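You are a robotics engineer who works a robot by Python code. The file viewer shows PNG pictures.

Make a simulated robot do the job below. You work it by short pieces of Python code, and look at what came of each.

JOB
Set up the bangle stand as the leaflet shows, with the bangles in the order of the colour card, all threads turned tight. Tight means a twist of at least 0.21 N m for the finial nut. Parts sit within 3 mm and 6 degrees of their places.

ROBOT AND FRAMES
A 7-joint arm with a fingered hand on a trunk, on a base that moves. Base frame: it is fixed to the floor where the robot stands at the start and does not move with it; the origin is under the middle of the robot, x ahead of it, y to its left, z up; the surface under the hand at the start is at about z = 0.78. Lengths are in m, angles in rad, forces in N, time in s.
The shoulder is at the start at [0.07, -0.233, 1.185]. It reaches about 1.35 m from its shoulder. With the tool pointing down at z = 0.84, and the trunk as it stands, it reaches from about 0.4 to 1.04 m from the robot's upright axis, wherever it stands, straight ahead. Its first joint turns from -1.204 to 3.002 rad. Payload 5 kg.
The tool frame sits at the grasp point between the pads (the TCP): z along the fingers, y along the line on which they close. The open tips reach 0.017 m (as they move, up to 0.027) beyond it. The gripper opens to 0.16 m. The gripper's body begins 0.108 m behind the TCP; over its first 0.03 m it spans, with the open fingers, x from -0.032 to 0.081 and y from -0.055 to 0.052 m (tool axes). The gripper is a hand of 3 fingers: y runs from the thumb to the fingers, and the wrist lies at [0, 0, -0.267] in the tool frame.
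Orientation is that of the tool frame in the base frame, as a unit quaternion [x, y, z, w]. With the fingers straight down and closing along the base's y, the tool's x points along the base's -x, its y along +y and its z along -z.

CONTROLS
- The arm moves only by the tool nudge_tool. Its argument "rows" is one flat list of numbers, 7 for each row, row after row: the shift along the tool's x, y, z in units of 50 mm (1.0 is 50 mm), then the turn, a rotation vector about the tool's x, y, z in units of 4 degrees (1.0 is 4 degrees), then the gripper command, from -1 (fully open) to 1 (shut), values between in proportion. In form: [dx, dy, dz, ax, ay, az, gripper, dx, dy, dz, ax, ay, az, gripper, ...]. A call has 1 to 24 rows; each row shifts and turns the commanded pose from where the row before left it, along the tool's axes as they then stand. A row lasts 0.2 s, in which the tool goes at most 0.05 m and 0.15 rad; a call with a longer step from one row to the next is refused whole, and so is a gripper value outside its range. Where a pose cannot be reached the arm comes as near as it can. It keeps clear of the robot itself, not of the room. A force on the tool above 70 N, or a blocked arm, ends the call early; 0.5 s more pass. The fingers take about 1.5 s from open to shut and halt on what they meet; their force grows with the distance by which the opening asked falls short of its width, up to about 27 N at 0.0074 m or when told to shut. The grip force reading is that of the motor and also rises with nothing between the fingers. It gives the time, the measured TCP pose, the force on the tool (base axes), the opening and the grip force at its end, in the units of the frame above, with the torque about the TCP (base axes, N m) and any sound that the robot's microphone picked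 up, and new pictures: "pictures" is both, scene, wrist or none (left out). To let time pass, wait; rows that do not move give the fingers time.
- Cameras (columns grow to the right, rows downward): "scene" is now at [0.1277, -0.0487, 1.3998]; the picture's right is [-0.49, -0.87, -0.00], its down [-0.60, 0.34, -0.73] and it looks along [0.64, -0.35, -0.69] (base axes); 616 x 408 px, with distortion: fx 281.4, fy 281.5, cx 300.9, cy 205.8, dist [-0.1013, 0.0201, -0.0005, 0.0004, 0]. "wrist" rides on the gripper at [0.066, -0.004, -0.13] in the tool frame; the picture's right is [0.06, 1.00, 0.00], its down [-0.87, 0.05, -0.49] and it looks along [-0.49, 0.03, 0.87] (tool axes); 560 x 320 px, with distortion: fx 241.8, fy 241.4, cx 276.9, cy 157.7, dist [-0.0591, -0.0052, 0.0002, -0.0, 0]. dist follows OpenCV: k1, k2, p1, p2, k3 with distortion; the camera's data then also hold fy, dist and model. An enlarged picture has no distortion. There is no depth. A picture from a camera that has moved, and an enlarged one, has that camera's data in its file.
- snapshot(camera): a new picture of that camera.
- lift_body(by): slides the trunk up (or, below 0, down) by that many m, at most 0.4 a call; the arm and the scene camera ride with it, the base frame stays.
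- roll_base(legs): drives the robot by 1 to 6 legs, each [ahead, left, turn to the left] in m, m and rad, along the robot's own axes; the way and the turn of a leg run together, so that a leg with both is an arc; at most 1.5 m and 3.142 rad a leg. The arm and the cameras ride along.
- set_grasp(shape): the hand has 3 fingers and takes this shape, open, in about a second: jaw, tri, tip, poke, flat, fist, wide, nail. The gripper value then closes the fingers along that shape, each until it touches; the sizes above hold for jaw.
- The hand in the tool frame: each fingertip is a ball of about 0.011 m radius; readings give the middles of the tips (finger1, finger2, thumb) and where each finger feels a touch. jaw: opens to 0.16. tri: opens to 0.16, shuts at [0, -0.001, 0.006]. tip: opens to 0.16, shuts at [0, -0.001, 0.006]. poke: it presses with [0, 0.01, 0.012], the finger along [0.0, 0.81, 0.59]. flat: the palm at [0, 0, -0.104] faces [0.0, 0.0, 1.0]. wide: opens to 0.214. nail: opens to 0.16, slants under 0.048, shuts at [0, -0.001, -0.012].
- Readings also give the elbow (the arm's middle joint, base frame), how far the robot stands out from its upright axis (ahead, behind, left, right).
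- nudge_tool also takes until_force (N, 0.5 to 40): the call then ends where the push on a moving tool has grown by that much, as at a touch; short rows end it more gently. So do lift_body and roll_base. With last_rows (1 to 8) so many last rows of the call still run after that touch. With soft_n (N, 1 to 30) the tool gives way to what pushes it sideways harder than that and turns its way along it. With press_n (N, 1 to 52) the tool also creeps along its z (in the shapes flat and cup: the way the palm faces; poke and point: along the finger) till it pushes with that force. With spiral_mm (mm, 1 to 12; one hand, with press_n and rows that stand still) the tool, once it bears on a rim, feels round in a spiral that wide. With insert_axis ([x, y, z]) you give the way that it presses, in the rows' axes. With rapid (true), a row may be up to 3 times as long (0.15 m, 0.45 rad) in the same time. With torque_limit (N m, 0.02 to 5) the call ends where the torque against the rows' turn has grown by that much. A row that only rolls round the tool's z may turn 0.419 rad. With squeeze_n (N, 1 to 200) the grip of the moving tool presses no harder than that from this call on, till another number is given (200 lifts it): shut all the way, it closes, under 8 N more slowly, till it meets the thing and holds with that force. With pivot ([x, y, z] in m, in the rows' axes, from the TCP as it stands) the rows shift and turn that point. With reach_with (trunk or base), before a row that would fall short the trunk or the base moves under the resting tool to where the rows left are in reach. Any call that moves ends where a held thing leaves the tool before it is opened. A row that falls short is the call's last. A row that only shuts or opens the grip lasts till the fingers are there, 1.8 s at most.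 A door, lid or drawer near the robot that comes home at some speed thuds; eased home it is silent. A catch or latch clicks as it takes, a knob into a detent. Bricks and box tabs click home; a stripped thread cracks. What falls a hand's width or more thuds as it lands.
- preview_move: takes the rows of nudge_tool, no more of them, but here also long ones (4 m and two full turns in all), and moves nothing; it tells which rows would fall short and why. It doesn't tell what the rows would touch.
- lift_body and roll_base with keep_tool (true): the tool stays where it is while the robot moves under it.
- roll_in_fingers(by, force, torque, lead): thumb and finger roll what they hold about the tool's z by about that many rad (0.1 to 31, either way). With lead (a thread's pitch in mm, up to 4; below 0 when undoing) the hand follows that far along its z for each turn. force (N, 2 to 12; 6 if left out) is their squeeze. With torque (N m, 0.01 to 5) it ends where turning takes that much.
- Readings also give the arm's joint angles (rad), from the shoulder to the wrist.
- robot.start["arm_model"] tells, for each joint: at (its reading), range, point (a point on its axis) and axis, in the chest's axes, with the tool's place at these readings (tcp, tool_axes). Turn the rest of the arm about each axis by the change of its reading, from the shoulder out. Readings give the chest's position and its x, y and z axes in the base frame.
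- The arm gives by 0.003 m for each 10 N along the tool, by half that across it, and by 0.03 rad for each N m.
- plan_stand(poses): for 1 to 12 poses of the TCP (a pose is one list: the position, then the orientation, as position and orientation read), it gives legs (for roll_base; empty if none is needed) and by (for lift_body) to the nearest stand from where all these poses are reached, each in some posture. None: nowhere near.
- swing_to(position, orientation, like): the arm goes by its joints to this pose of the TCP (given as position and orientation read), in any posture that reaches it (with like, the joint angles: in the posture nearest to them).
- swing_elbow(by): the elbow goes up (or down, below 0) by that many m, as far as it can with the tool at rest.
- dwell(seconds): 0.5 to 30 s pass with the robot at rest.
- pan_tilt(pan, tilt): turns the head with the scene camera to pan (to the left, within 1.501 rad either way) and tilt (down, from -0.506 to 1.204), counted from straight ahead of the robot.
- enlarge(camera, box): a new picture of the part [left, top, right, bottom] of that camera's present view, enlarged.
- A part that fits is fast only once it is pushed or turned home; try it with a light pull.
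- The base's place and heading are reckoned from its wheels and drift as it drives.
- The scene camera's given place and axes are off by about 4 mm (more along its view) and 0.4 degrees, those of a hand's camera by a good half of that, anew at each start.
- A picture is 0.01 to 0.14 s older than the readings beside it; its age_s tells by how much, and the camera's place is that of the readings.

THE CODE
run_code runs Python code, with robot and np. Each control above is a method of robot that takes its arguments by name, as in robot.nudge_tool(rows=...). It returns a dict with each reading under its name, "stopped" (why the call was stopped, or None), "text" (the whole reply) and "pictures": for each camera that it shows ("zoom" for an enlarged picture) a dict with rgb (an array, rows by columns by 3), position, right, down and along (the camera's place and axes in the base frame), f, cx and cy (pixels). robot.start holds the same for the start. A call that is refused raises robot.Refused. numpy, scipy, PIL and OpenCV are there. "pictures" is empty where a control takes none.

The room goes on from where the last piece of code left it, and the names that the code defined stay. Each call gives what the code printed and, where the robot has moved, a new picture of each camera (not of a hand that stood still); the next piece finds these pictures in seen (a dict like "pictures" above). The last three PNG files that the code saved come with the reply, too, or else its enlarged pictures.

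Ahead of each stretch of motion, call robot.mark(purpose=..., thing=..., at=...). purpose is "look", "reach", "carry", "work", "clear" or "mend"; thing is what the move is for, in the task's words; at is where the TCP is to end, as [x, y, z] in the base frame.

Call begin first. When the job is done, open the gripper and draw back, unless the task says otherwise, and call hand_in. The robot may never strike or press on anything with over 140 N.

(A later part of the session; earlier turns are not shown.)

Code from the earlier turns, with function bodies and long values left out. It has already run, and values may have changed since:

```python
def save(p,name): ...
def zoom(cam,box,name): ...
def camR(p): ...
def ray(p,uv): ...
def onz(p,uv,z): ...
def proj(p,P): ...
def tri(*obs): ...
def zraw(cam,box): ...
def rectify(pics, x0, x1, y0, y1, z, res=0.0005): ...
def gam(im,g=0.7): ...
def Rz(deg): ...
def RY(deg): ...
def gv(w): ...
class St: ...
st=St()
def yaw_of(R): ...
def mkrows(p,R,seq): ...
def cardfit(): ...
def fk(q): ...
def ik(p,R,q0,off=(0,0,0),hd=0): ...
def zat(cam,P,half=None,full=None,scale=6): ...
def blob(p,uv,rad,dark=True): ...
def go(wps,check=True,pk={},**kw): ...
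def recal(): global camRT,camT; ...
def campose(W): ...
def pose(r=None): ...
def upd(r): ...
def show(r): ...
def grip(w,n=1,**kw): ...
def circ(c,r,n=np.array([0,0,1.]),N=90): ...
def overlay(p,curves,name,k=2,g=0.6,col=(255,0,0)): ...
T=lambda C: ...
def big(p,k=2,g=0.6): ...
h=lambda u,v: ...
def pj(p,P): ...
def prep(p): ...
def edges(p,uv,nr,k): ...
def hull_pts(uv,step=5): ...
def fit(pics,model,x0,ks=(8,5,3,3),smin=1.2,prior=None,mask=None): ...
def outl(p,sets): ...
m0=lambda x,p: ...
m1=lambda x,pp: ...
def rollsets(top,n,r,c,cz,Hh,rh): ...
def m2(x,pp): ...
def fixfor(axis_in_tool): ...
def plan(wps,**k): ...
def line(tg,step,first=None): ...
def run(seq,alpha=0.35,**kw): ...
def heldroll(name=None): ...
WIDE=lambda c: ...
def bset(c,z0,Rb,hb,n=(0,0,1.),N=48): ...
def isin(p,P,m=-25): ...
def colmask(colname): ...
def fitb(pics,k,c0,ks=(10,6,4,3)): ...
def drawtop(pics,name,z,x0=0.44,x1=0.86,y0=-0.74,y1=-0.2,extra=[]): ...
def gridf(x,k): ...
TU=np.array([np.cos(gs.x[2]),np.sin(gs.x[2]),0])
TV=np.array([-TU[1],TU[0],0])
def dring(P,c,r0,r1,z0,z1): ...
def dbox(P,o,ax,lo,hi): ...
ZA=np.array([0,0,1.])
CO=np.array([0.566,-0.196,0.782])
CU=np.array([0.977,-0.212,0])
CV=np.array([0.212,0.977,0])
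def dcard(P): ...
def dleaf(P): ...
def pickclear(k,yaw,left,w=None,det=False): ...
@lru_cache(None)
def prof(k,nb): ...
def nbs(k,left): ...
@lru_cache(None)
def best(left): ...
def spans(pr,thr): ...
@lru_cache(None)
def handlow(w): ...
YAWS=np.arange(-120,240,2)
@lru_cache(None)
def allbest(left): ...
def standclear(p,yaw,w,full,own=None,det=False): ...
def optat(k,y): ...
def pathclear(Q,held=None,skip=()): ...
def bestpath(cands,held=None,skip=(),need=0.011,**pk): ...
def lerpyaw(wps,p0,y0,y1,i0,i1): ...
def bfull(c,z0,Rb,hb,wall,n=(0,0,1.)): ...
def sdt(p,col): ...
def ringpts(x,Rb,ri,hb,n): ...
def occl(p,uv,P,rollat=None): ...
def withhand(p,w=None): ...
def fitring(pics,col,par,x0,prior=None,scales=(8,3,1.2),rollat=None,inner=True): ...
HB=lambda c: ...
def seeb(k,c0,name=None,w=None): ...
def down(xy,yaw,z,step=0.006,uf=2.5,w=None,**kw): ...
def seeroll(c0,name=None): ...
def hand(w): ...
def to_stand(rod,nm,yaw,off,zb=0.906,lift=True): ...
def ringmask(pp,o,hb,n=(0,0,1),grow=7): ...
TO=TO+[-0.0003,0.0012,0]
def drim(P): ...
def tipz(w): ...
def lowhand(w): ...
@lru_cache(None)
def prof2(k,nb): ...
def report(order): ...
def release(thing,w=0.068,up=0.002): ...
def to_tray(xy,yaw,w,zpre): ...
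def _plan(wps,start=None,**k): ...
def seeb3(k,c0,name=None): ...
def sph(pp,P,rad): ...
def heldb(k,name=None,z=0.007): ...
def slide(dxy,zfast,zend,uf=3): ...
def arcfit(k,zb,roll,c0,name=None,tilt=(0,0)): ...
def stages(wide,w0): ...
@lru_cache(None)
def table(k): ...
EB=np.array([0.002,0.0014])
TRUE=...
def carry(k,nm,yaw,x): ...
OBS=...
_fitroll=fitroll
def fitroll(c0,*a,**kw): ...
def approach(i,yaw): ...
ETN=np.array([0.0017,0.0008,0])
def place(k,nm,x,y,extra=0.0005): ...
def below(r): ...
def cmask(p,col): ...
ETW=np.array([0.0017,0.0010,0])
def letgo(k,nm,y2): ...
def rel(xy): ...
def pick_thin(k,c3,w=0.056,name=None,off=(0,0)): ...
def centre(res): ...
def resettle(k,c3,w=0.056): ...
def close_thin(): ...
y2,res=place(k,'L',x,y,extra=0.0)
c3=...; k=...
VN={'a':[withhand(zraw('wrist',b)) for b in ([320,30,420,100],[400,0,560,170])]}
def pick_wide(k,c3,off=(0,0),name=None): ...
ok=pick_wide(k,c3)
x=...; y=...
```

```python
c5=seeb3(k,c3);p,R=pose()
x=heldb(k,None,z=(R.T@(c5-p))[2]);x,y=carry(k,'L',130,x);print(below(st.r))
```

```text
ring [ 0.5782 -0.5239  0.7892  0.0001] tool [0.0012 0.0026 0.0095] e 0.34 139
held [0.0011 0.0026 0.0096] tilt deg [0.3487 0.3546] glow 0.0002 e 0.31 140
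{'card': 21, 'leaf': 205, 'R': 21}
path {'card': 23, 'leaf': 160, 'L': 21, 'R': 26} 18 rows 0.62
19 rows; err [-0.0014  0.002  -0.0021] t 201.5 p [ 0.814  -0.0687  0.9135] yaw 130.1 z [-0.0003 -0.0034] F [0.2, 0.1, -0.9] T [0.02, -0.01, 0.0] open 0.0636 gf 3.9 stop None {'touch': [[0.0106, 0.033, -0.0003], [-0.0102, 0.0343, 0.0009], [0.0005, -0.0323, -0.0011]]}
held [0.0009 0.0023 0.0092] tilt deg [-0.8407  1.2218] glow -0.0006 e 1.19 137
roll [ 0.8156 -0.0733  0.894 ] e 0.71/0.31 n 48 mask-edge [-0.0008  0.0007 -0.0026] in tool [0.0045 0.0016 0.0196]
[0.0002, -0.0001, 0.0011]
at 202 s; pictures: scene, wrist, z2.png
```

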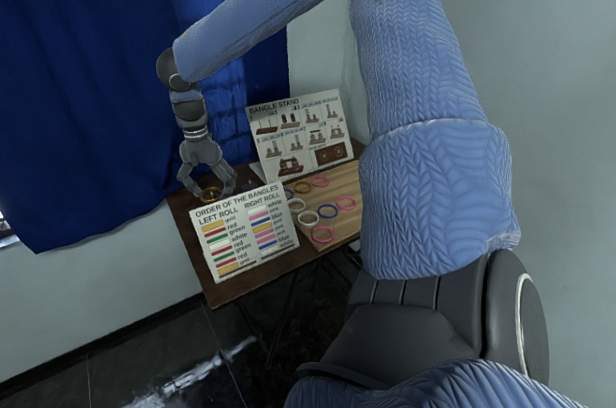

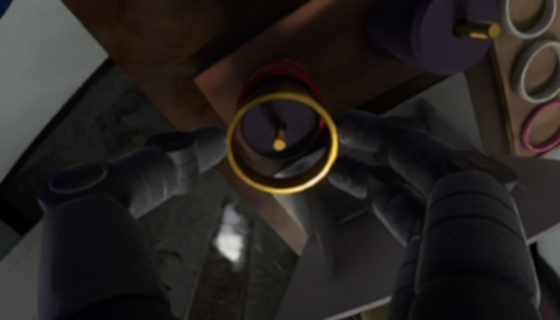

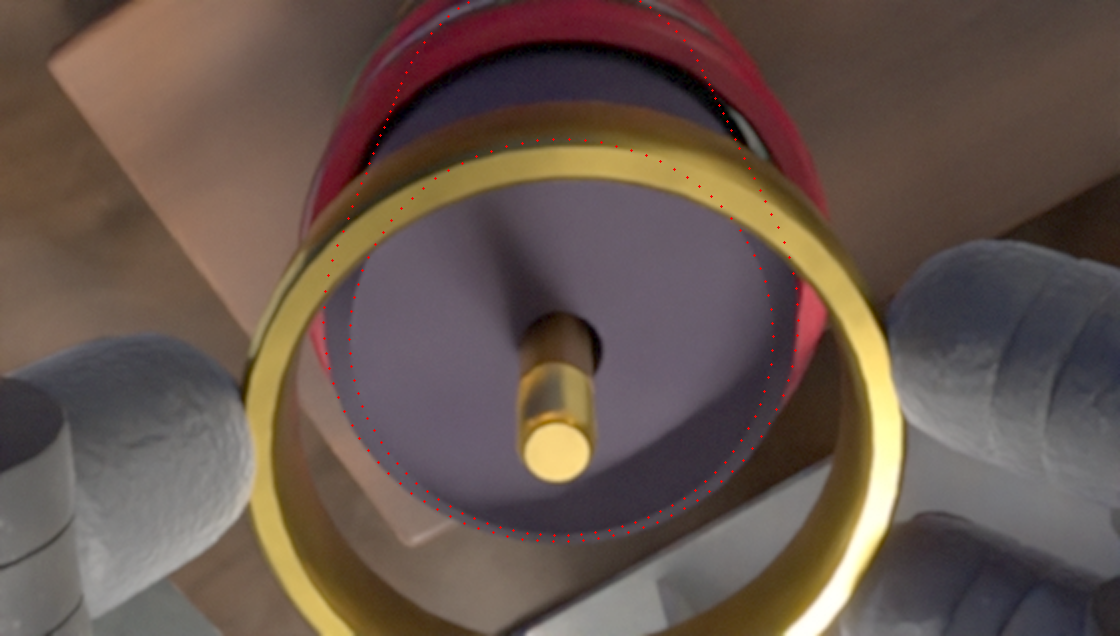

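```python
st.stack['L']+=0.0007
y2,res=place(k,'L',x,y,extra=0.0)
if st.r['grasp_force']>2 and np.linalg.norm(res)<0.004:
    centre(res);letgo(k,'L',y2)
print(st.stack)
for kk in ((1,0),(2,0)):
    opts,T=table(kk);nb=nbs(kk,st.left)
    for y_ in (118,122,126,130,134,138,142,196,200,204,208,212,216):
        j=int(np.argmin(abs(YAWS-y_)));oi=opts.index((0.0665,0,0))
        print(kk,y_,{str(a):round(T[a][oi,j]*1000,1) for a in ['fix','own',*nb]},'big',{a:round(b*1000) for a,b in pickclear(kk,y_,[],w=0.062,det=True).items() if a in('card','roll','base')})
```

```text
correct [ 0.0028 -0.0024] [ 0.0019 -0.001 ]
t 202.6 p [ 0.8187 -0.0726  0.8869] yaw 130.1 z [ 0.001  -0.0027] F [-0.9, 0.6, -0.8] T [0.04, -0.01, 0.0] open 0.0636 gf 4.2 stop None {'touch': [[0.0117, 0.0327, -0.0004], [-0.0094, 0.0338, 0.001], [-0.0006, -0.0324, -0.0009]]}
t 203.3 p [ 0.8166 -0.0728  0.8828] yaw 130.0 z [ 0.0005 -0.0014] F [-0.5, -0.7, 0.8] T [0.0, 0.01, -0.03] open 0.0636 gf 3.9 stop None {'touch': [[0.011, 0.0327, -0.0001], [-0.0102, 0.0335, 0.0008], [-0.0003, -0.0325, -0.0009]]}
roll [ 0.8156 -0.0733  0.894 ] e 0.00/nan n 0 mask-edge [0. 0. 0.] in tool [-0.0003  0.001  -0.0112]
roll-ring in tool [-0.0012 -0.0013] gap 0.001547071769767051
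t 204.1 p [ 0.8174 -0.0717  0.8866] yaw 130.1 z [ 0.0019 -0.0023] F [1.0, 0.0, 0.8] T [-0.03, -0.02, 0.01] open 0.0702 gf 0.1 stop None {}
[[0.0157, 0.0442, 0.0038], [-0.0144, 0.0445, 0.0049], [0.0003, -0.0455, 0.003]]
roll [ 0.8156 -0.0733  0.894 ] e 0.00/nan n 0 mask-edge [0. 0. 0.] in tool [ 0.0001  0.0024 -0.0074]
arc gold off roll [-0.0004 -0.0008] e 0.79 85
{'L': 0.8864999999999998, 'R': 0.805}
(1, 0) 118 {'fix': np.float64(3.1), 'own': np.float64(2.1), '(0, 1)': np.float64(63.9), '(2, 0)': np.float64(-5.9), '(2, 1)': np.float64(10.5), '(0, 0)': np.float64(9.3)} big {'card': 40, 'base': 22, 'roll': 32}
(1, 0) 122 {'fix': np.float64(0.6), 'own': np.float64(2.1), '(0, 1)': np.float64(60.9), '(2, 0)': np.float64(-3.5), '(2, 1)': np.float64(11.7), '(0, 0)': np.float64(12.2)} big {'card': 38, 'base': 20, 'roll': 28}
(1, 0) 126 {'fix': np.float64(-1.2), 'own': np.float64(2.1), '(0, 1)': np.float64(58.0), '(2, 0)': np.float64(-0.6), '(2, 1)': np.float64(11.3), '(0, 0)': np.float64(15.1)} big {'card': 37, 'base': 18, 'roll': 24}
(1, 0) 130 {'fix': np.float64(-1.2), 'own': np.float64(2.1), '(0, 1)': np.float64(55.1), '(2, 0)': np.float64(2.4), '(2, 1)': np.float64(10.2), '(0, 0)': np.float64(18.1)} big {'card': 35, 'base': 16, 'roll': 21}
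(1, 0) 134 {'fix': np.float64(-2.6), 'own': np.float64(2.1), '(0, 1)': np.float64(52.2), '(2, 0)': np.float64(5.6), '(2, 1)': np.float64(9.7), '(0, 0)': np.float64(21.2)} big {'card': 34, 'base': 14, 'roll': 18}
(1, 0) 138 {'fix': np.float64(-4.1), 'own': np.float64(2.1), '(0, 1)': np.float64(49.4), '(2, 0)': np.float64(8.6), '(2, 1)': np.float64(9.6), '(0, 0)': np.float64(24.1)} big {'card': 32, 'base': 13, 'roll': 16}
(1, 0) 142 {'fix': np.float64(-4.2), 'own': np.float64(2.1), '(0, 1)': np.float64(46.6), '(2, 0)': np.float64(11.5), '(2, 1)': np.float64(9.9), '(0, 0)': np.float64(27.1)} big {'card': 31, 'base': 12, 'roll': 15}
(1, 0) 196 {'fix': np.float64(-14.9), 'own': np.float64(2.1), '(0, 1)': np.float64(5.0), '(2, 0)': np.float64(25.7), '(2, 1)': np.float64(47.6), '(0, 0)': np.float64(11.4)} big {'card': -15, 'base': 24, 'roll': 49}
(1, 0) 200 {'fix': np.float64(-12.2), 'own': np.float64(2.1), '(0, 1)': np.float64(4.7), '(2, 0)': np.float64(22.6), '(2, 1)': np.float64(50.4), '(0, 0)': np.float64(8.7)} big {'card': -13, 'base': 27, 'roll': 46}
(1, 0) 204 {'fix': np.float64(-9.1), 'own': np.float64(2.1), '(0, 1)': np.float64(5.0), '(2, 0)': np.float64(19.4), '(2, 1)': np.float64(53.2), '(0, 0)': np.float64(6.0)} big {'card': -10, 'base': 30, 'roll': 43}
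(1, 0) 208 {'fix': np.float64(-5.7), 'own': np.float64(2.1), '(0, 1)': np.float64(5.9), '(2, 0)': np.float64(16.2), '(2, 1)': np.float64(56.1), '(0, 0)': np.float64(3.5)} big {'card': -6, 'base': 34, 'roll': 41}
(1, 0) 212 {'fix': np.float64(-2.0), 'own': np.float64(2.1), '(0, 1)': np.float64(7.3), '(2, 0)': np.float64(13.0), '(2, 1)': np.float64(59.0), '(0, 0)': np.float64(1.2)} big {'card': -3, 'base': 37, 'roll': 40}
(1, 0) 216 {'fix': np.float64(1.3), 'own': np.float64(2.1), '(0, 1)': np.float64(6.9), '(2, 0)': np.float64(9.8), '(2, 1)': np.float64(62.0), '(0, 0)': np.float64(-0.8)} big {'card': 1, 'base': 40, 'roll': 39}
(2, 0) 118 {'fix': np.float64(3.1), 'own': np.float64(2.1), '(1, 0)': np.float64(7.5), '(2, 1)': np.float64(3.5), '(3, 0)': np.float64(-2.5)} big {'card': 4, 'base': 37, 'roll': 60}
(2, 0) 122 {'fix': np.float64(0.5), 'own': np.float64(2.1), '(1, 0)': np.float64(10.7), '(2, 1)': np.float64(1.2), '(3, 0)': np.float64(-0.2)} big {'card': 0, 'base': 37, 'roll': 60}
(2, 0) 126 {'fix': np.float64(-3.4), 'own': np.float64(2.1), '(1, 0)': np.float64(13.9), '(2, 1)': np.float64(-0.8), '(3, 0)': np.float64(1.8)} big {'card': -4, 'base': 38, 'roll': 60}
(2, 0) 130 {'fix': np.float64(-6.9), 'own': np.float64(2.1), '(1, 0)': np.float64(17.1), '(2, 1)': np.float64(-2.5), '(3, 0)': np.float64(4.2)} big {'card': -7, 'base': 39, 'roll': 61}
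(2, 0) 134 {'fix': np.float64(-10.1), 'own': np.float64(2.1), '(1, 0)': np.float64(20.3), '(2, 1)': np.float64(-4.5), '(3, 0)': np.float64(6.8)} big {'card': -11, 'base': 41, 'roll': 62}
(2, 0) 138 {'fix': np.float64(-13.0), 'own': np.float64(2.1), '(1, 0)': np.float64(23.5), '(2, 1)': np.float64(-5.5), '(3, 0)': np.float64(9.5)} big {'card': -13, 'base': 43, 'roll': 64}
(2, 0) 142 {'fix': np.float64(-15.5), 'own': np.float64(2.1), '(1, 0)': np.float64(26.5), '(2, 1)': np.float64(-5.5), '(3, 0)': np.float64(12.1)} big {'card': -16, 'base': 46, 'roll': 66}
(2, 0) 196 {'fix': np.float64(-14.0), 'own': np.float64(2.1), '(1, 0)': np.float64(10.7), '(2, 1)': np.float64(-5.5), '(3, 0)': np.float64(26.2)} big {'card': -13, 'base': 94, 'roll': 76}
(2, 0) 200 {'fix': np.float64(-10.5), 'own': np.float64(2.1), '(1, 0)': np.float64(7.8), '(2, 1)': np.float64(-5.5), '(3, 0)': np.float64(23.3)} big {'card': -9, 'base': 94, 'roll': 75}
(2, 0) 204 {'fix': np.float64(-6.1), 'own': np.float64(2.1), '(1, 0)': np.float64(4.7), '(2, 1)': np.float64(-3.9), '(3, 0)': np.float64(20.3)} big {'card': -4, 'base': 91, 'roll': 75}
(2, 0) 208 {'fix': np.float64(-1.2), 'own': np.float64(2.1), '(1, 0)': np.float64(1.5), '(2, 1)': np.float64(-2.5), '(3, 0)': np.float64(17.3)} big {'card': -1, 'base': 88, 'roll': 76}
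(2, 0) 212 {'fix': np.float64(-1.3), 'own': np.float64(2.1), '(1, 0)': np.float64(-1.5), '(2, 1)': np.float64(-0.2), '(3, 0)': np.float64(14.3)} big {'card': -4, 'base': 85, 'roll': 77}
(2, 0) 216 {'fix': np.float64(-3.9), 'own': np.float64(2.1), '(1, 0)': np.float64(-4.2), '(2, 1)': np.float64(1.8), '(3, 0)': np.float64(11.4)} big {'card': -7, 'base': 82, 'roll': 76}
at 204 s; pictures: scene, wrist, z3.png
```

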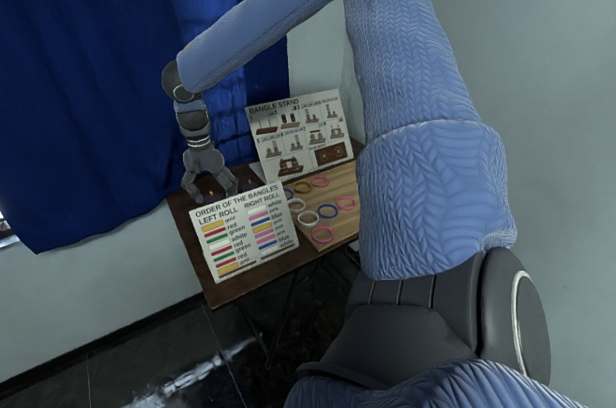

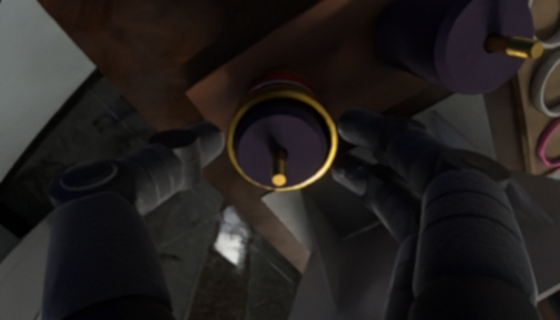

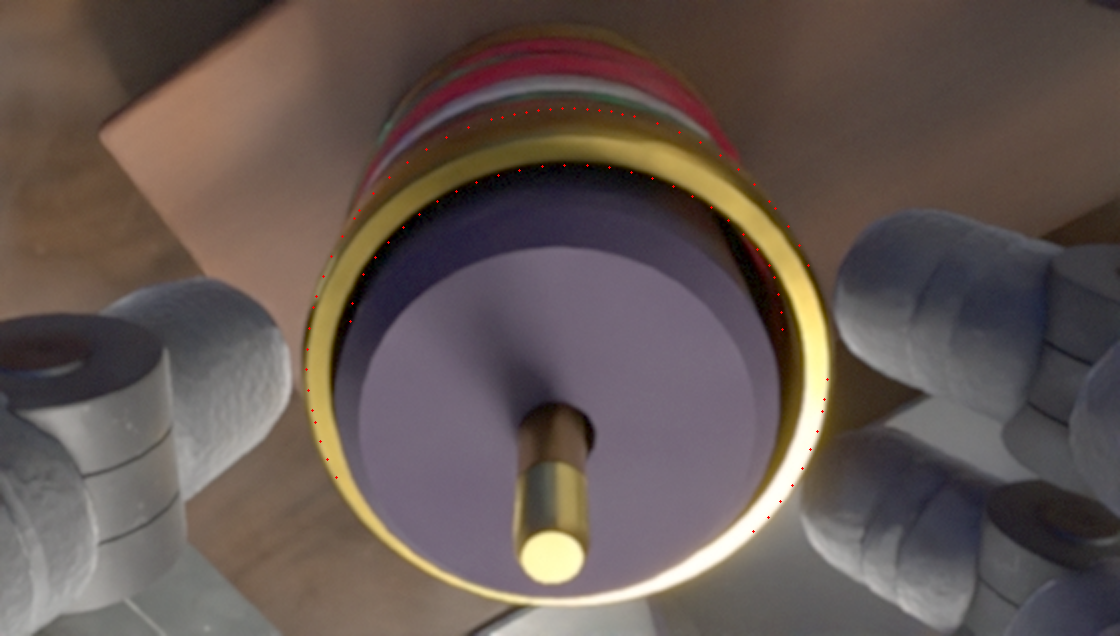

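```python
OBS['L']=OBS['L'][:-2];TRUE['L']=np.mean(OBS['L'][-10:],0)
VN['Rroll']=[withhand(zraw('wrist',[420,0,560,110]))]
k,c3=approach(8,130)
wr=zraw('wrist',[130,20,380,200]);p,R=pose()
Lr=[np.array([TO+TV*v+TU*u+[0,0,0.7935] for u in np.linspace(-0.2,0.03,80)]) for v in (0.041,0.047)]
overlay(wr,Lr,'z2.png')
```

```text
path {'card': 32, 'leaf': 110, 'R': 24, 'L': 30} 13 rows 0.4
13 rows; err [-0.0035  0.0009  0.0008] t 207.2 p [ 0.7001 -0.3047  0.8268] yaw 130.0 z [-0.0002 -0.0025] F [0.1, -0.2, -0.5] T [0.0, 0.01, 0.03] open 0.0684 gf 0.0 stop None {}
ring [ 0.705  -0.3071  0.7912 -0.0003] tool [ 0.0049 -0.0023  0.0357] e 0.70 146
vs grid [0.0012 0.0009]
at 207 s; pictures: scene, wrist, z1.png, z2.png
```

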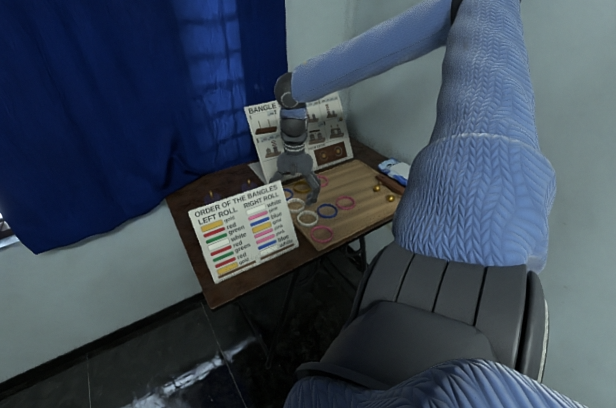

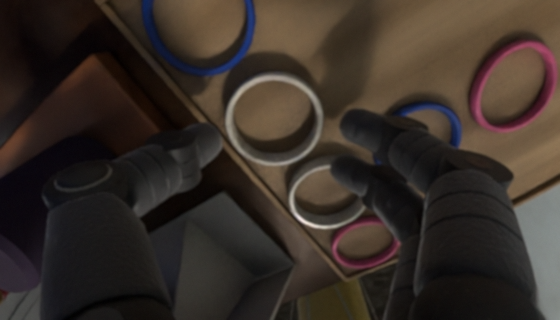

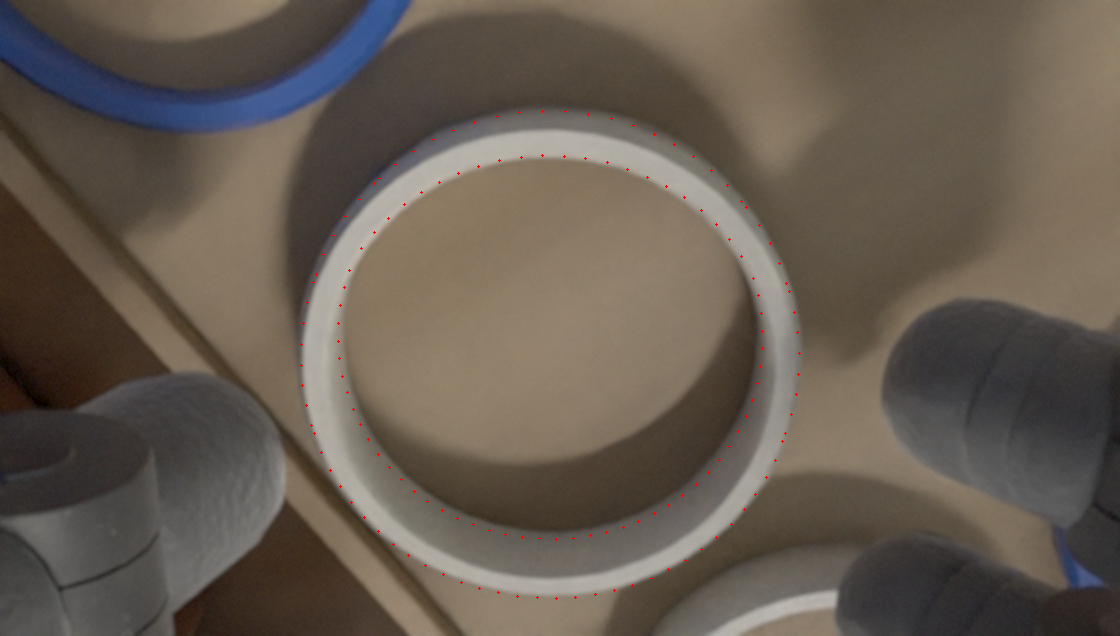

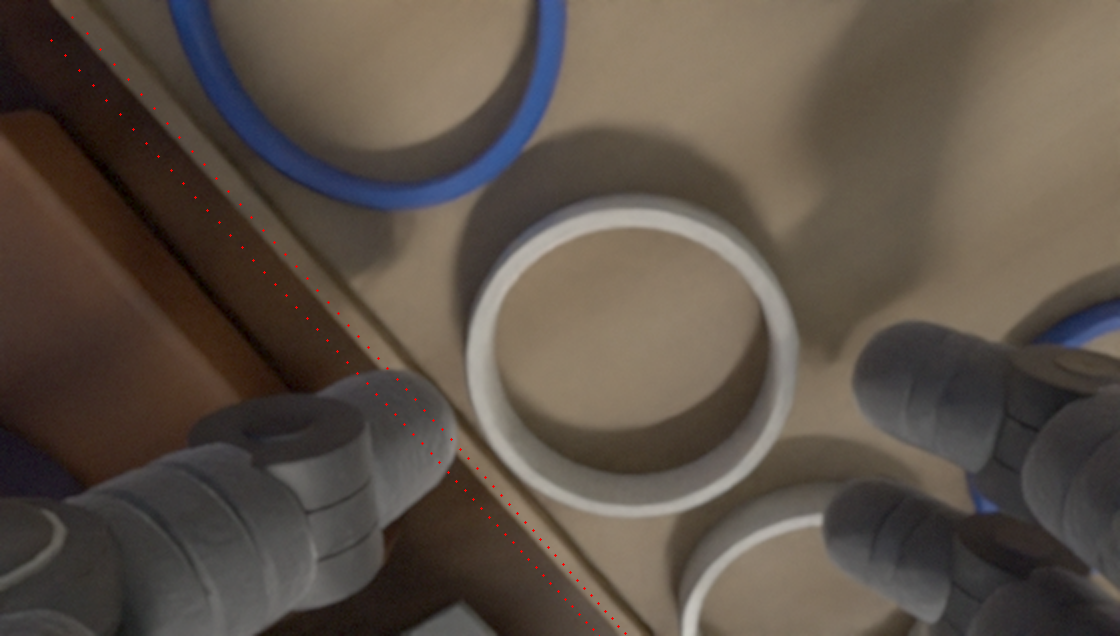

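```python
def pick_wide(k,c3,off=(0,0),push=(0,0),name=None):
    p,R=pose();yaw=round(st.yaw);Rt=RY(yaw);st.yawhint=yaw
    tgt=rel(c3[:2]-(R@(ETW-np.r_[off,0]))[:2]);z0=st.cp[2];hz=(R.T@(c3-p))[2];D=hz-0.0125;pu=(R@np.r_[push,0])[:2]
    if any(push): L=((0.003,0.068,0),(D*0.45,0.068,0),(D-0.0065,0.068,0),(D-0.0055,0.0645,0.3),(D-0.004,0.0645,1),(D-0.001,0.0645,1))
    else: L=((0.003,0.068,0),(D*0.45,0.068,0),(D*0.78,0.068,0),(D-0.002,0.0645,0),(D,0.0645,0))
    r=run([(np.r_[tgt+pu*f,z0-d],Rt,w) for d,w,f in L],alpha=0,squeeze_n=4)
    r=robot.nudge_tool(rows=[0,0,0,0,0,0,gv(0.0645)]*5,press_n=3);upd(r);show(r);print(r['fingertips'])
    c5=seeb3(k,c3,name);p,R=pose();t=R.T@(c5-p)
    if not(t[2]<0.0135 and abs(t[0]-ETW[0])<0.004 and abs(t[1]-ETW[1])<0.003): print('CHECK before closing');return False
    r=robot.nudge_tool(rows=[0,0,0,0,0,0,1]*(2 if r['grasp_force']>3 else 5),press_n=3,squeeze_n=4);upd(r);show(r);b=below(r);print(r['fingertips'],b);st.w=0
    st.cp,_=pose();st.cR=Rt
    c5=seeb3(k,c5);p,R=pose();st.hz=(R.T@(c5-p))[2];hgt=st.hz+0.002-np.array(r['fingertips'])[:,2];print('tip centres over floor',hgt)
    return all(v is not None for v in b) and hgt.max()<0.0152 and r['grasp_force']>3
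ok=pick_wide(k,c3,push=(0.001,0.004),name='z1.png');print(ok)
```

```text
t 210.2 p [ 0.7029 -0.3084  0.801 ] yaw 129.9 z [ 0.0001 -0.0019] F [-0.1, -0.9, 1.0] T [0.03, 0.02, 0.0] open 0.0637 gf 0.6 stop None {'mean force': [-0.05, -0.39, 0.45], 'touch': [None, [-0.0139, 0.0332, 0.0002], [-0.0038, -0.0358, 0.0025]]}
[[0.0149, 0.042, 0.0003], [-0.0152, 0.0421, 0.0008], [0.0, -0.0429, -0.0005]]
ring [ 0.7014 -0.3105  0.792  -0.0003] tool [0.0006 0.0025 0.009 ] e 1.12 139
t 212.0 p [ 0.7047 -0.3099  0.7972] yaw 129.9 z [ 0.0008 -0.0038] F [-1.3, 0.5, 5.3] T [-0.05, 0.05, 0.0] open 0.0627 gf 4.1 stop None {'mean force': [-0.16, 0.11, 2.51], 'touch': [[0.0128, 0.0372, 0.0091], [-0.0148, 0.0328, -0.0016], [-0.0015, -0.0347, 0.0019]]}
[[0.0154, 0.0417, 0.0001], [-0.0146, 0.0428, -0.001], [0.0005, -0.0422, -0.0014]] [0.009, -0.0006, 0.0033]
ring [ 0.7031 -0.3119  0.7894 -0.0002] tool [0.0005 0.0025 0.0079] e 0.93 140
tip centres over floor [0.0098 0.0109 0.0113]
True
at 212 s; pictures: scene, wrist, z1.png
```

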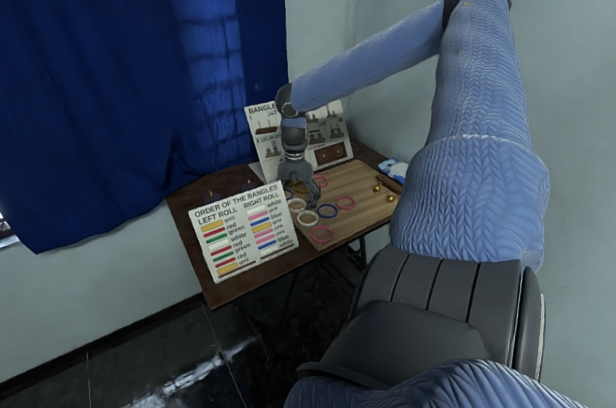

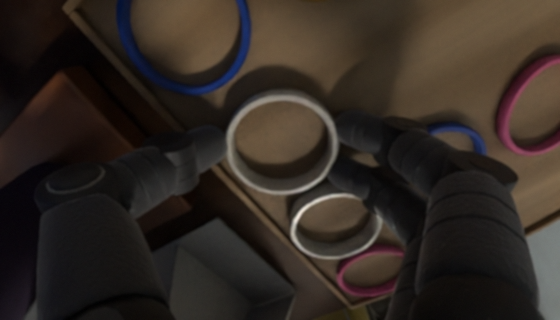

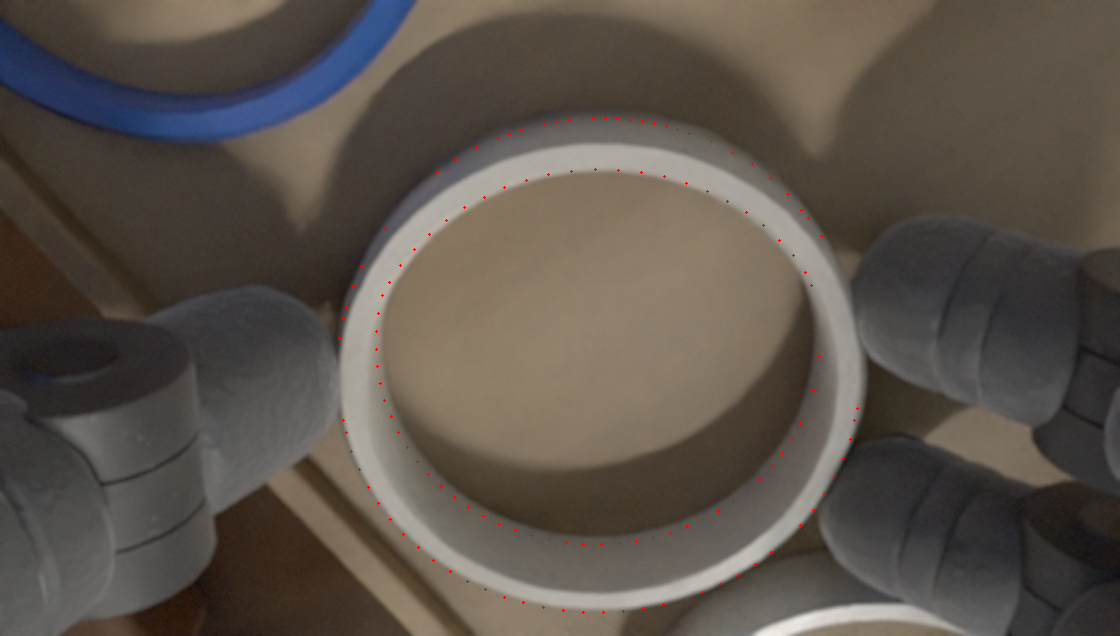

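```python
for y_ in (124,128,132,136,140,144,190,195,200,205,210):
    print(y_,[{a:round(b*1000) for a,b in standclear(np.r_[TRUE['R'],z],y_,w,['L'],'R',True).items()} for z,w in ((0.817,0.063),(0.83,0.054))])
p,R=pose();print(robot.preview_move(rows=mkrows(st.cp,st.cR,[((0.74,-0.3,0.96),RY(160),0),((0.787,-0.185,0.96),RY(205),0),((0.787,-0.185,0.817),RY(205),0)]))['text'])
```

```text
124 [{'card': 5, 'leaf': 106, 'L': 29}, {'card': 5, 'leaf': 111, 'L': 28}]
128 [{'card': 8, 'leaf': 106, 'L': 23}, {'card': 8, 'leaf': 111, 'L': 22}]
132 [{'card': 12, 'leaf': 107, 'L': 18}, {'card': 11, 'leaf': 112, 'L': 17}]
136 [{'card': 15, 'leaf': 106, 'L': 14}, {'card': 15, 'leaf': 112, 'L': 11}]
140 [{'card': 19, 'leaf': 104, 'L': 9}, {'card': 19, 'leaf': 112, 'L': 6}]
144 [{'card': 23, 'leaf': 101, 'L': 5}, {'card': 23, 'leaf': 109, 'L': 1}]
190 [{'card': 36, 'leaf': 69, 'L': 7}, {'card': 35, 'leaf': 75, 'L': 4}]
195 [{'card': 30, 'leaf': 68, 'L': 13}, {'card': 29, 'leaf': 74, 'L': 10}]
200 [{'card': 25, 'leaf': 68, 'L': 19}, {'card': 23, 'leaf': 74, 'L': 17}]
205 [{'card': 19, 'leaf': 68, 'L': 25}, {'card': 17, 'leaf': 74, 'L': 24}]
210 [{'card': 14, 'leaf': 70, 'L': 32}, {'card': 12, 'leaf': 76, 'L': 31}]
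every row is in reach
fingertips at the last pose, as now bent (base frame): [[0.817, -0.214, 0.817], [0.79, -0.228, 0.818], [0.768, -0.146, 0.819]]
at 212 s; pictures: scene, wrist
```

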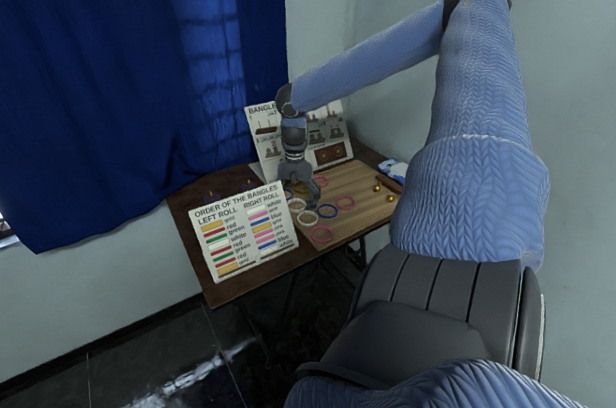

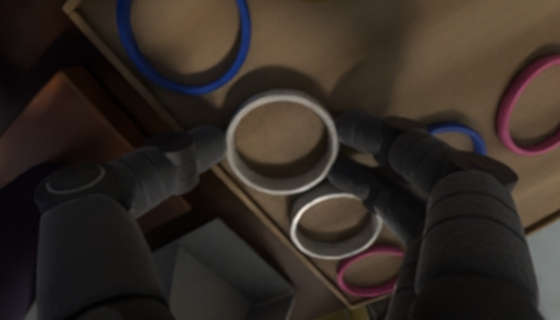

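```python
wr=zraw('wrist',[150,190,330,320]);R=pose()[1];eb=R@np.r_[EB,0]
pts_=[CO+CU*0.133,CO,CO+CU*0.104+ZA*0.177,CO+CU*0.133+CV*0.26]
seg=lambda a,b:np.linspace(a,b,60)+eb
overlay(wr,[seg(pts_[0],pts_[1]),seg(pts_[0],pts_[3]),seg(pts_[0],CO+CU*0.133+ZA*0.06),seg(CO,CO+(pts_[2]-CO)*0.4)],'z1.png',g=0.45)
_fr=_fitroll
def fitroll(c0,k=None,x=None,name=None,stackz=0.80):
    y=_fr(c0,k,x,name,min(stackz,0.868));nm='L' if y[1]>-0.13 else 'R';t=y[:2]-(pose()[1]@np.r_[EB,0])[:2]
    if np.linalg.norm(t-TRUE[nm])<0.006: OBS[nm].append(t);TRUE[nm]=np.mean(OBS[nm][-10:],0)
    return y
x=heldb(k,None,z=st.hz+0.0005)
TRUE['R']=TRUE['R']+[-0.0007,0.001]
x,y=carry(k,'R',134,x);print(below(st.r))
```

```text
held [0.0015 0.0028 0.0058] tilt deg [-1.4179 -0.7982] glow -0.0004 e 0.80 141
{'card': 12, 'leaf': 106, 'L': 15}
path {'card': 31, 'leaf': 102, 'L': 44, 'R': 16} 10 rows 0.29
11 rows; err [-0.0013  0.0022  0.0014] t 214.7 p [ 0.785  -0.1823  0.9132] yaw 134.0 z [0.001  0.0027] F [-0.3, 0.3, -1.1] T [-0.02, -0.03, 0.01] open 0.0627 gf 3.8 stop None {'touch': [[0.0115, 0.0318, 0.0002], [-0.0134, 0.0333, -0.0013], [-0.001, -0.0325, -0.0025]]}
held [0.0006 0.0025 0.0088] tilt deg [0.0994 0.6653] glow 0.0002 e 1.30 134
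roll [ 0.7841 -0.1875  0.8952] e 0.46/0.26 n 59 mask-edge [-0.0005  0.0004 -0.0015] in tool [0.0032 0.0043 0.018 ]
[0.0001, -0.0003, -0.0011]
at 215 s; pictures: scene, wrist, z1.png, z2.png
```

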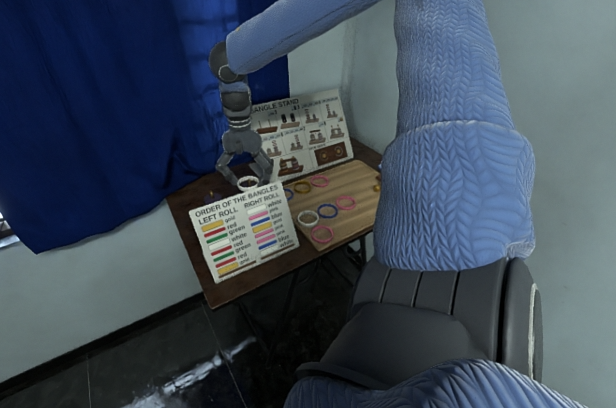

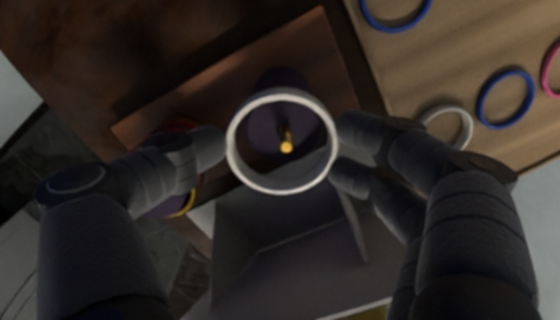

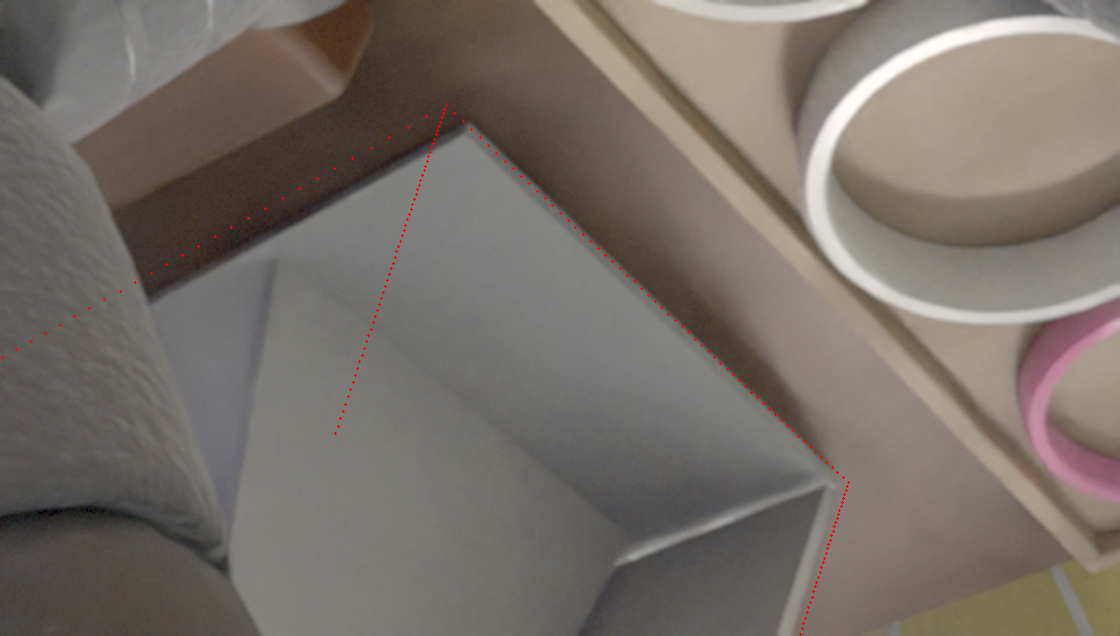

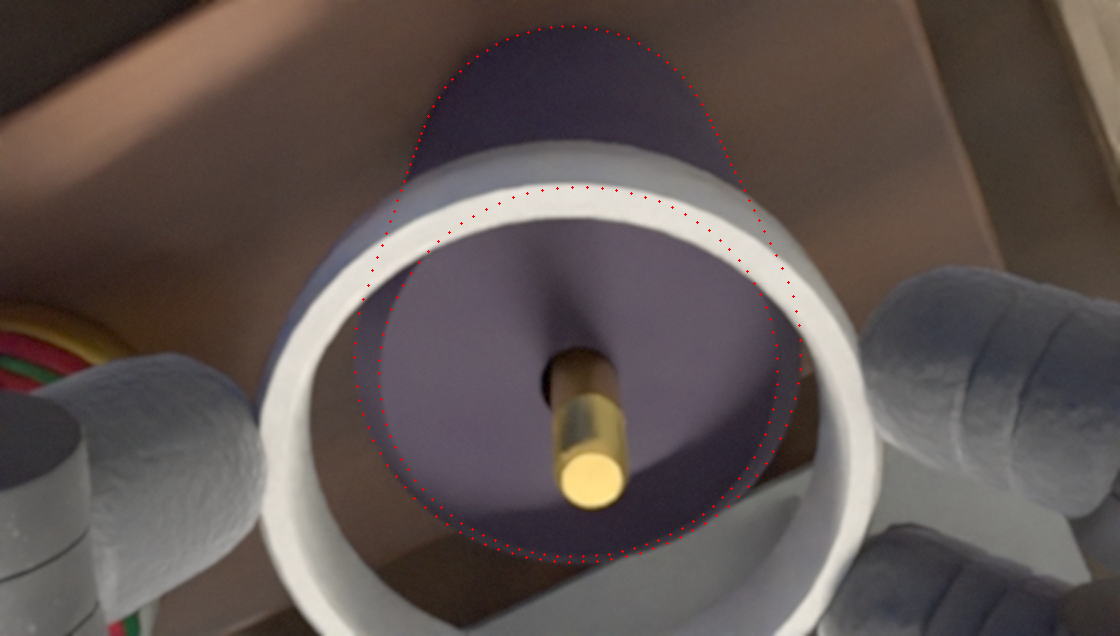

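```python
import inspect
print(k,x,y)
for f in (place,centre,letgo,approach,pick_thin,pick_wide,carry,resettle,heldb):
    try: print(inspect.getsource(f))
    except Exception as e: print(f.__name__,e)
print(st.cp,st.yaw,st.w,st.stack,TRUE)
```

```text
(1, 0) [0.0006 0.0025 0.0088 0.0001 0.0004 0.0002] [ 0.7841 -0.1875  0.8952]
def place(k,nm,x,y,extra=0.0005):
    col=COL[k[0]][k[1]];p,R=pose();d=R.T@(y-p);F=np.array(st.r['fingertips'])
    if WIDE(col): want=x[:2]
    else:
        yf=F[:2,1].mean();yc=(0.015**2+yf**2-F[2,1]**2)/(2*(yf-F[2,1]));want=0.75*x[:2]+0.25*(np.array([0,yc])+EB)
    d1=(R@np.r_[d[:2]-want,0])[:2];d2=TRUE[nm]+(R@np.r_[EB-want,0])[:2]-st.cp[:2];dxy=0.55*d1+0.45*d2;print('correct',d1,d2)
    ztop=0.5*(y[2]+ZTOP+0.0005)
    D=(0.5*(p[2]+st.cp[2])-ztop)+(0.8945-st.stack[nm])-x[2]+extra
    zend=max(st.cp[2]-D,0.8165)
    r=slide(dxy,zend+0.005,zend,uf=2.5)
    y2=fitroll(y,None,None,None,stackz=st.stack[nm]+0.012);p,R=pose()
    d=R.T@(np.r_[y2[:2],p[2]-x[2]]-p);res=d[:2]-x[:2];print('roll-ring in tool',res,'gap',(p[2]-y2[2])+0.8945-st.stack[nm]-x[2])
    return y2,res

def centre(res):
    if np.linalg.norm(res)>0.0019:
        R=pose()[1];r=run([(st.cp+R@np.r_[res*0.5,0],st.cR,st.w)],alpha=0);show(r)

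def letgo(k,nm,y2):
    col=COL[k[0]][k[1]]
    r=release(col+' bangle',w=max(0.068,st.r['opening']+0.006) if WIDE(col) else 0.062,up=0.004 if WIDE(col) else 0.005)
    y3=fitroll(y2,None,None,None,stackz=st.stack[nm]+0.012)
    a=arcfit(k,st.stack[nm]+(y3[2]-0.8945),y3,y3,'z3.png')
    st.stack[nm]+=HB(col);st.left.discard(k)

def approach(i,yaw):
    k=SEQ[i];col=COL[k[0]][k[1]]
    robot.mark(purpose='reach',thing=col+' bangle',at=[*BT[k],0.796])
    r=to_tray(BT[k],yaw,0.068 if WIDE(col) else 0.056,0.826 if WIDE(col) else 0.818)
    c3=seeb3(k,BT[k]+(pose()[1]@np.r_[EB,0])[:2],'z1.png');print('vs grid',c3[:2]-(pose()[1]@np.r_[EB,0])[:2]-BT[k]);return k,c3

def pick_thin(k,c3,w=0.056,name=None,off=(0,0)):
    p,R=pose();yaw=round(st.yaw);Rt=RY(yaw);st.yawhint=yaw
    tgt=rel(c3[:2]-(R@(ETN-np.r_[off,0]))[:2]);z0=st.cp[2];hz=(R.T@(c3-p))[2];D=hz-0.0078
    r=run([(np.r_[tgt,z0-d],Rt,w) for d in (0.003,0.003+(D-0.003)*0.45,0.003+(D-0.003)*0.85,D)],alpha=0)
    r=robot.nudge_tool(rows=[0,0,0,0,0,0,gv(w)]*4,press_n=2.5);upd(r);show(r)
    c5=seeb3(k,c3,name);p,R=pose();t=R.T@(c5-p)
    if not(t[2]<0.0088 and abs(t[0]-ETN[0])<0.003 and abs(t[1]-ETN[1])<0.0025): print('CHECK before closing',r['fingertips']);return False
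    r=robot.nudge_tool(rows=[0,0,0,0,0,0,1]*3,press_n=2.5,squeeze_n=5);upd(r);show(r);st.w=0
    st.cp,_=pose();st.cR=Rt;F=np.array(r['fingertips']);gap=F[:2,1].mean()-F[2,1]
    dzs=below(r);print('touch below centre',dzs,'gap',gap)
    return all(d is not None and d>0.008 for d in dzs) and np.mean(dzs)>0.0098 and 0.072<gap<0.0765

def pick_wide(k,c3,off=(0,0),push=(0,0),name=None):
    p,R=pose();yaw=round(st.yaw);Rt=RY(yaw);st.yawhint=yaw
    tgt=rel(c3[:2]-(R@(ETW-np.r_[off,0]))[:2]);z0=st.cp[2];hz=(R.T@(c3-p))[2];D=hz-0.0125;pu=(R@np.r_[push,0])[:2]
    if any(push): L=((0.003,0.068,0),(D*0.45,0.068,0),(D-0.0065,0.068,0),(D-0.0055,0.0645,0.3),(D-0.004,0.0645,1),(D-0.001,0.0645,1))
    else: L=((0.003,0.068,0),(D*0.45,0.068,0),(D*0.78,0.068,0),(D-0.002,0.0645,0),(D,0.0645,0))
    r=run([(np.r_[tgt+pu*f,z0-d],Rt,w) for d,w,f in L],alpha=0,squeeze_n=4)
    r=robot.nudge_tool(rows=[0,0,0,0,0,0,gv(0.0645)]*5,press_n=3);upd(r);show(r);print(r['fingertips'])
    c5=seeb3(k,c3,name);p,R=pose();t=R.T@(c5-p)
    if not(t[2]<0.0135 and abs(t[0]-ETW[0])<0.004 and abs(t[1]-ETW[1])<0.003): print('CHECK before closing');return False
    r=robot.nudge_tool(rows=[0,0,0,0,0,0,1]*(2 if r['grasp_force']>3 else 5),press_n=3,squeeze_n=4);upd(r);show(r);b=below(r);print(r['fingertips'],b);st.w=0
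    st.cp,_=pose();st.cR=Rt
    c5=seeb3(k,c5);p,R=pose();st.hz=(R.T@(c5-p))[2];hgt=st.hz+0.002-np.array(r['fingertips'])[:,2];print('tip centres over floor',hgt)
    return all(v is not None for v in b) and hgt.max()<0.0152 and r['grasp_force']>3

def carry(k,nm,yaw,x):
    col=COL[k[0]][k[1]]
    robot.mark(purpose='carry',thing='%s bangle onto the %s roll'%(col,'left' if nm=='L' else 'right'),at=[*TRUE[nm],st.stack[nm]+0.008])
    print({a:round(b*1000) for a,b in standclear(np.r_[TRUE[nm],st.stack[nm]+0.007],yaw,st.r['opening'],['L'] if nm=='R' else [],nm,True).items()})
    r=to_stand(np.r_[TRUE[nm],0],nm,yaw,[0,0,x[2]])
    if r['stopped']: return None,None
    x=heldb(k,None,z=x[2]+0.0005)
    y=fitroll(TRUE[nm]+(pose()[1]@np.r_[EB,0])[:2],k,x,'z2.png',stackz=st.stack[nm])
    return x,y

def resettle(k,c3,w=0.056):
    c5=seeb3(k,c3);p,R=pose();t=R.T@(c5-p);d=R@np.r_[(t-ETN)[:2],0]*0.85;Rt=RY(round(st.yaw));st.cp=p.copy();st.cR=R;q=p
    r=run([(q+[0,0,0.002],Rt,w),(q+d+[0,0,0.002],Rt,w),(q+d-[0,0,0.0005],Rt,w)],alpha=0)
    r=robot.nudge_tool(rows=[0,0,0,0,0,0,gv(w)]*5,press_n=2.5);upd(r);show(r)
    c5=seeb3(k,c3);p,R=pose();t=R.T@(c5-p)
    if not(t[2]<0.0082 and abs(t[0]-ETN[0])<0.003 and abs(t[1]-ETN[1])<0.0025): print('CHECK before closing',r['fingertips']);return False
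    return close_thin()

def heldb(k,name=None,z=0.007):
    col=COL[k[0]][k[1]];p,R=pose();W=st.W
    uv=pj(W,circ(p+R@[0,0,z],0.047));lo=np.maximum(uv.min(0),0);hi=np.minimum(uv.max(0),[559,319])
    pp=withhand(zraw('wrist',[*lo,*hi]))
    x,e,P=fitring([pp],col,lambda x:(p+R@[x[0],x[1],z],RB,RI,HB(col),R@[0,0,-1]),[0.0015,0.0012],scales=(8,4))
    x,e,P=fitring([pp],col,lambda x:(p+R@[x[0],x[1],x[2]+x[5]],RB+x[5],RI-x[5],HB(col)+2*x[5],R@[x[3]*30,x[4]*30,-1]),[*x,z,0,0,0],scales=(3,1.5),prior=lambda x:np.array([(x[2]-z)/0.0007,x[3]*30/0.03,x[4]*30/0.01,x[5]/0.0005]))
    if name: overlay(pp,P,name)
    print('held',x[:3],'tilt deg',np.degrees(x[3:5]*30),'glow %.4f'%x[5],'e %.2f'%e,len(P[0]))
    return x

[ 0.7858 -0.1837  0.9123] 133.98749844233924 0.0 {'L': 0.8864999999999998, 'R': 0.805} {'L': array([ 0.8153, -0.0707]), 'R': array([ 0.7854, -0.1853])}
at 215 s; pictures: none, as the robot has not moved
```

```python
y2,res=place(k,'R',x,y,extra=0.0)
print(st.r['stopped'],st.r['grasp_force'],st.r['force'])
```

```text
correct [ 0.0006 -0.0031] [ 0.0013 -0.0018]
t 216.6 p [ 0.7855 -0.1859  0.8206] yaw 133.9 z [0.0015 0.001 ] F [1.3, -0.3, -0.9] T [-0.05, -0.01, -0.02] open 0.0628 gf 3.5 stop None {'touch': [[0.0111, 0.0322, 0.0001], [-0.0138, 0.0336, -0.0011], [-0.001, -0.0321, -0.0023]]}
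t 217.5 p [ 0.7857 -0.185   0.8151] yaw 133.9 z [0.0034 0.0021] F [-0.1, -0.2, -0.7] T [0.01, -0.02, 0.02] open 0.0628 gf 3.8 stop None {'touch': [[0.0102, 0.0315, 0.0002], [-0.0135, 0.0321, -0.0014], [-0.0015, -0.0317, -0.0023]]}
roll [ 0.784  -0.1871  0.8949] e 1.46/0.17 n 118 mask-edge [-0.0004  0.0003 -0.0003] in tool [ 0.0004  0.0024 -0.0798]
roll-ring in tool [-0.0003  0.0002] gap 0.0009461406282096976
Traceback (most recent call last):
  File "code99", line 2, in <module>
    print(st.r['stopped'],st.r['grasp_force'],st.r['force'])
                                              ~~~~^^^^^^^^^
KeyError: 'force'
at 217 s; pictures: scene, wrist, 575_zoom.png
```

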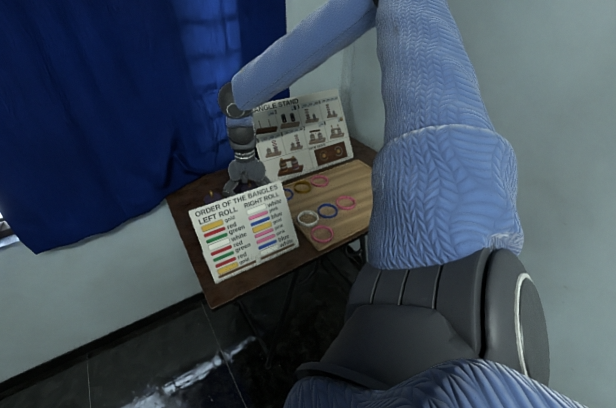

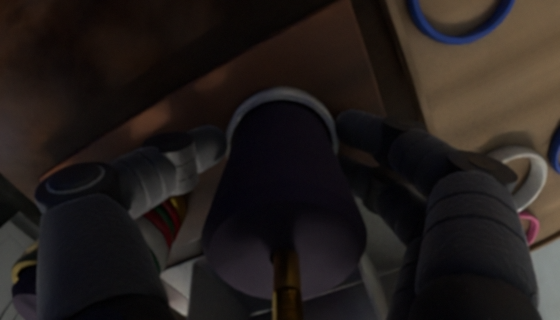

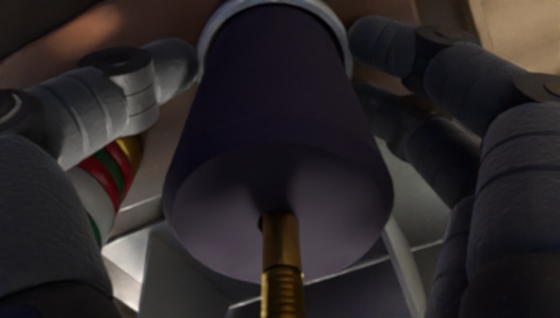

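```python
letgo(k,'R',y2); st.stack['R']+=0.0005
k,c3=approach(9,120)
```

```text
t 218.3 p [ 0.7854 -0.1849  0.8207] yaw 133.9 z [0.0022 0.0021] F [-0.2, 0.3, -0.1] T [0.04, 0.03, 0.0] open 0.0689 gf 0.1 stop None {}
[[0.0155, 0.0438, 0.0042], [-0.0151, 0.0452, 0.004], [0.0003, -0.0457, 0.0018]]
roll [ 0.7836 -0.1863  0.8965] e 2.60/0.20 n 119 mask-edge [-0.0007  0.0002 -0.    ] in tool [-0.0002  0.002  -0.0758]
arc white off roll [-0.0003 -0.0006] e 0.54 77
path {'card': 15, 'leaf': 112, 'L': 19, 'R': 13} 13 rows 0.47
13 rows; err [-0.0013 -0.0013 -0.0017] t 221.3 p [ 0.6092 -0.3683  0.8163] yaw 120.3 z [ 0.0005 -0.0022] F [-0.2, 0.3, 0.8] T [0.02, -0.03, -0.03] open 0.0565 gf 0.0 stop None {}
ring [ 0.6122 -0.3688  0.7889 -0.0001] tool [ 0.0019 -0.0024  0.0274] e 0.29 141
vs grid [0.0019 0.0006]
at 221 s; pictures: scene, wrist, z3.png, z1.png
```

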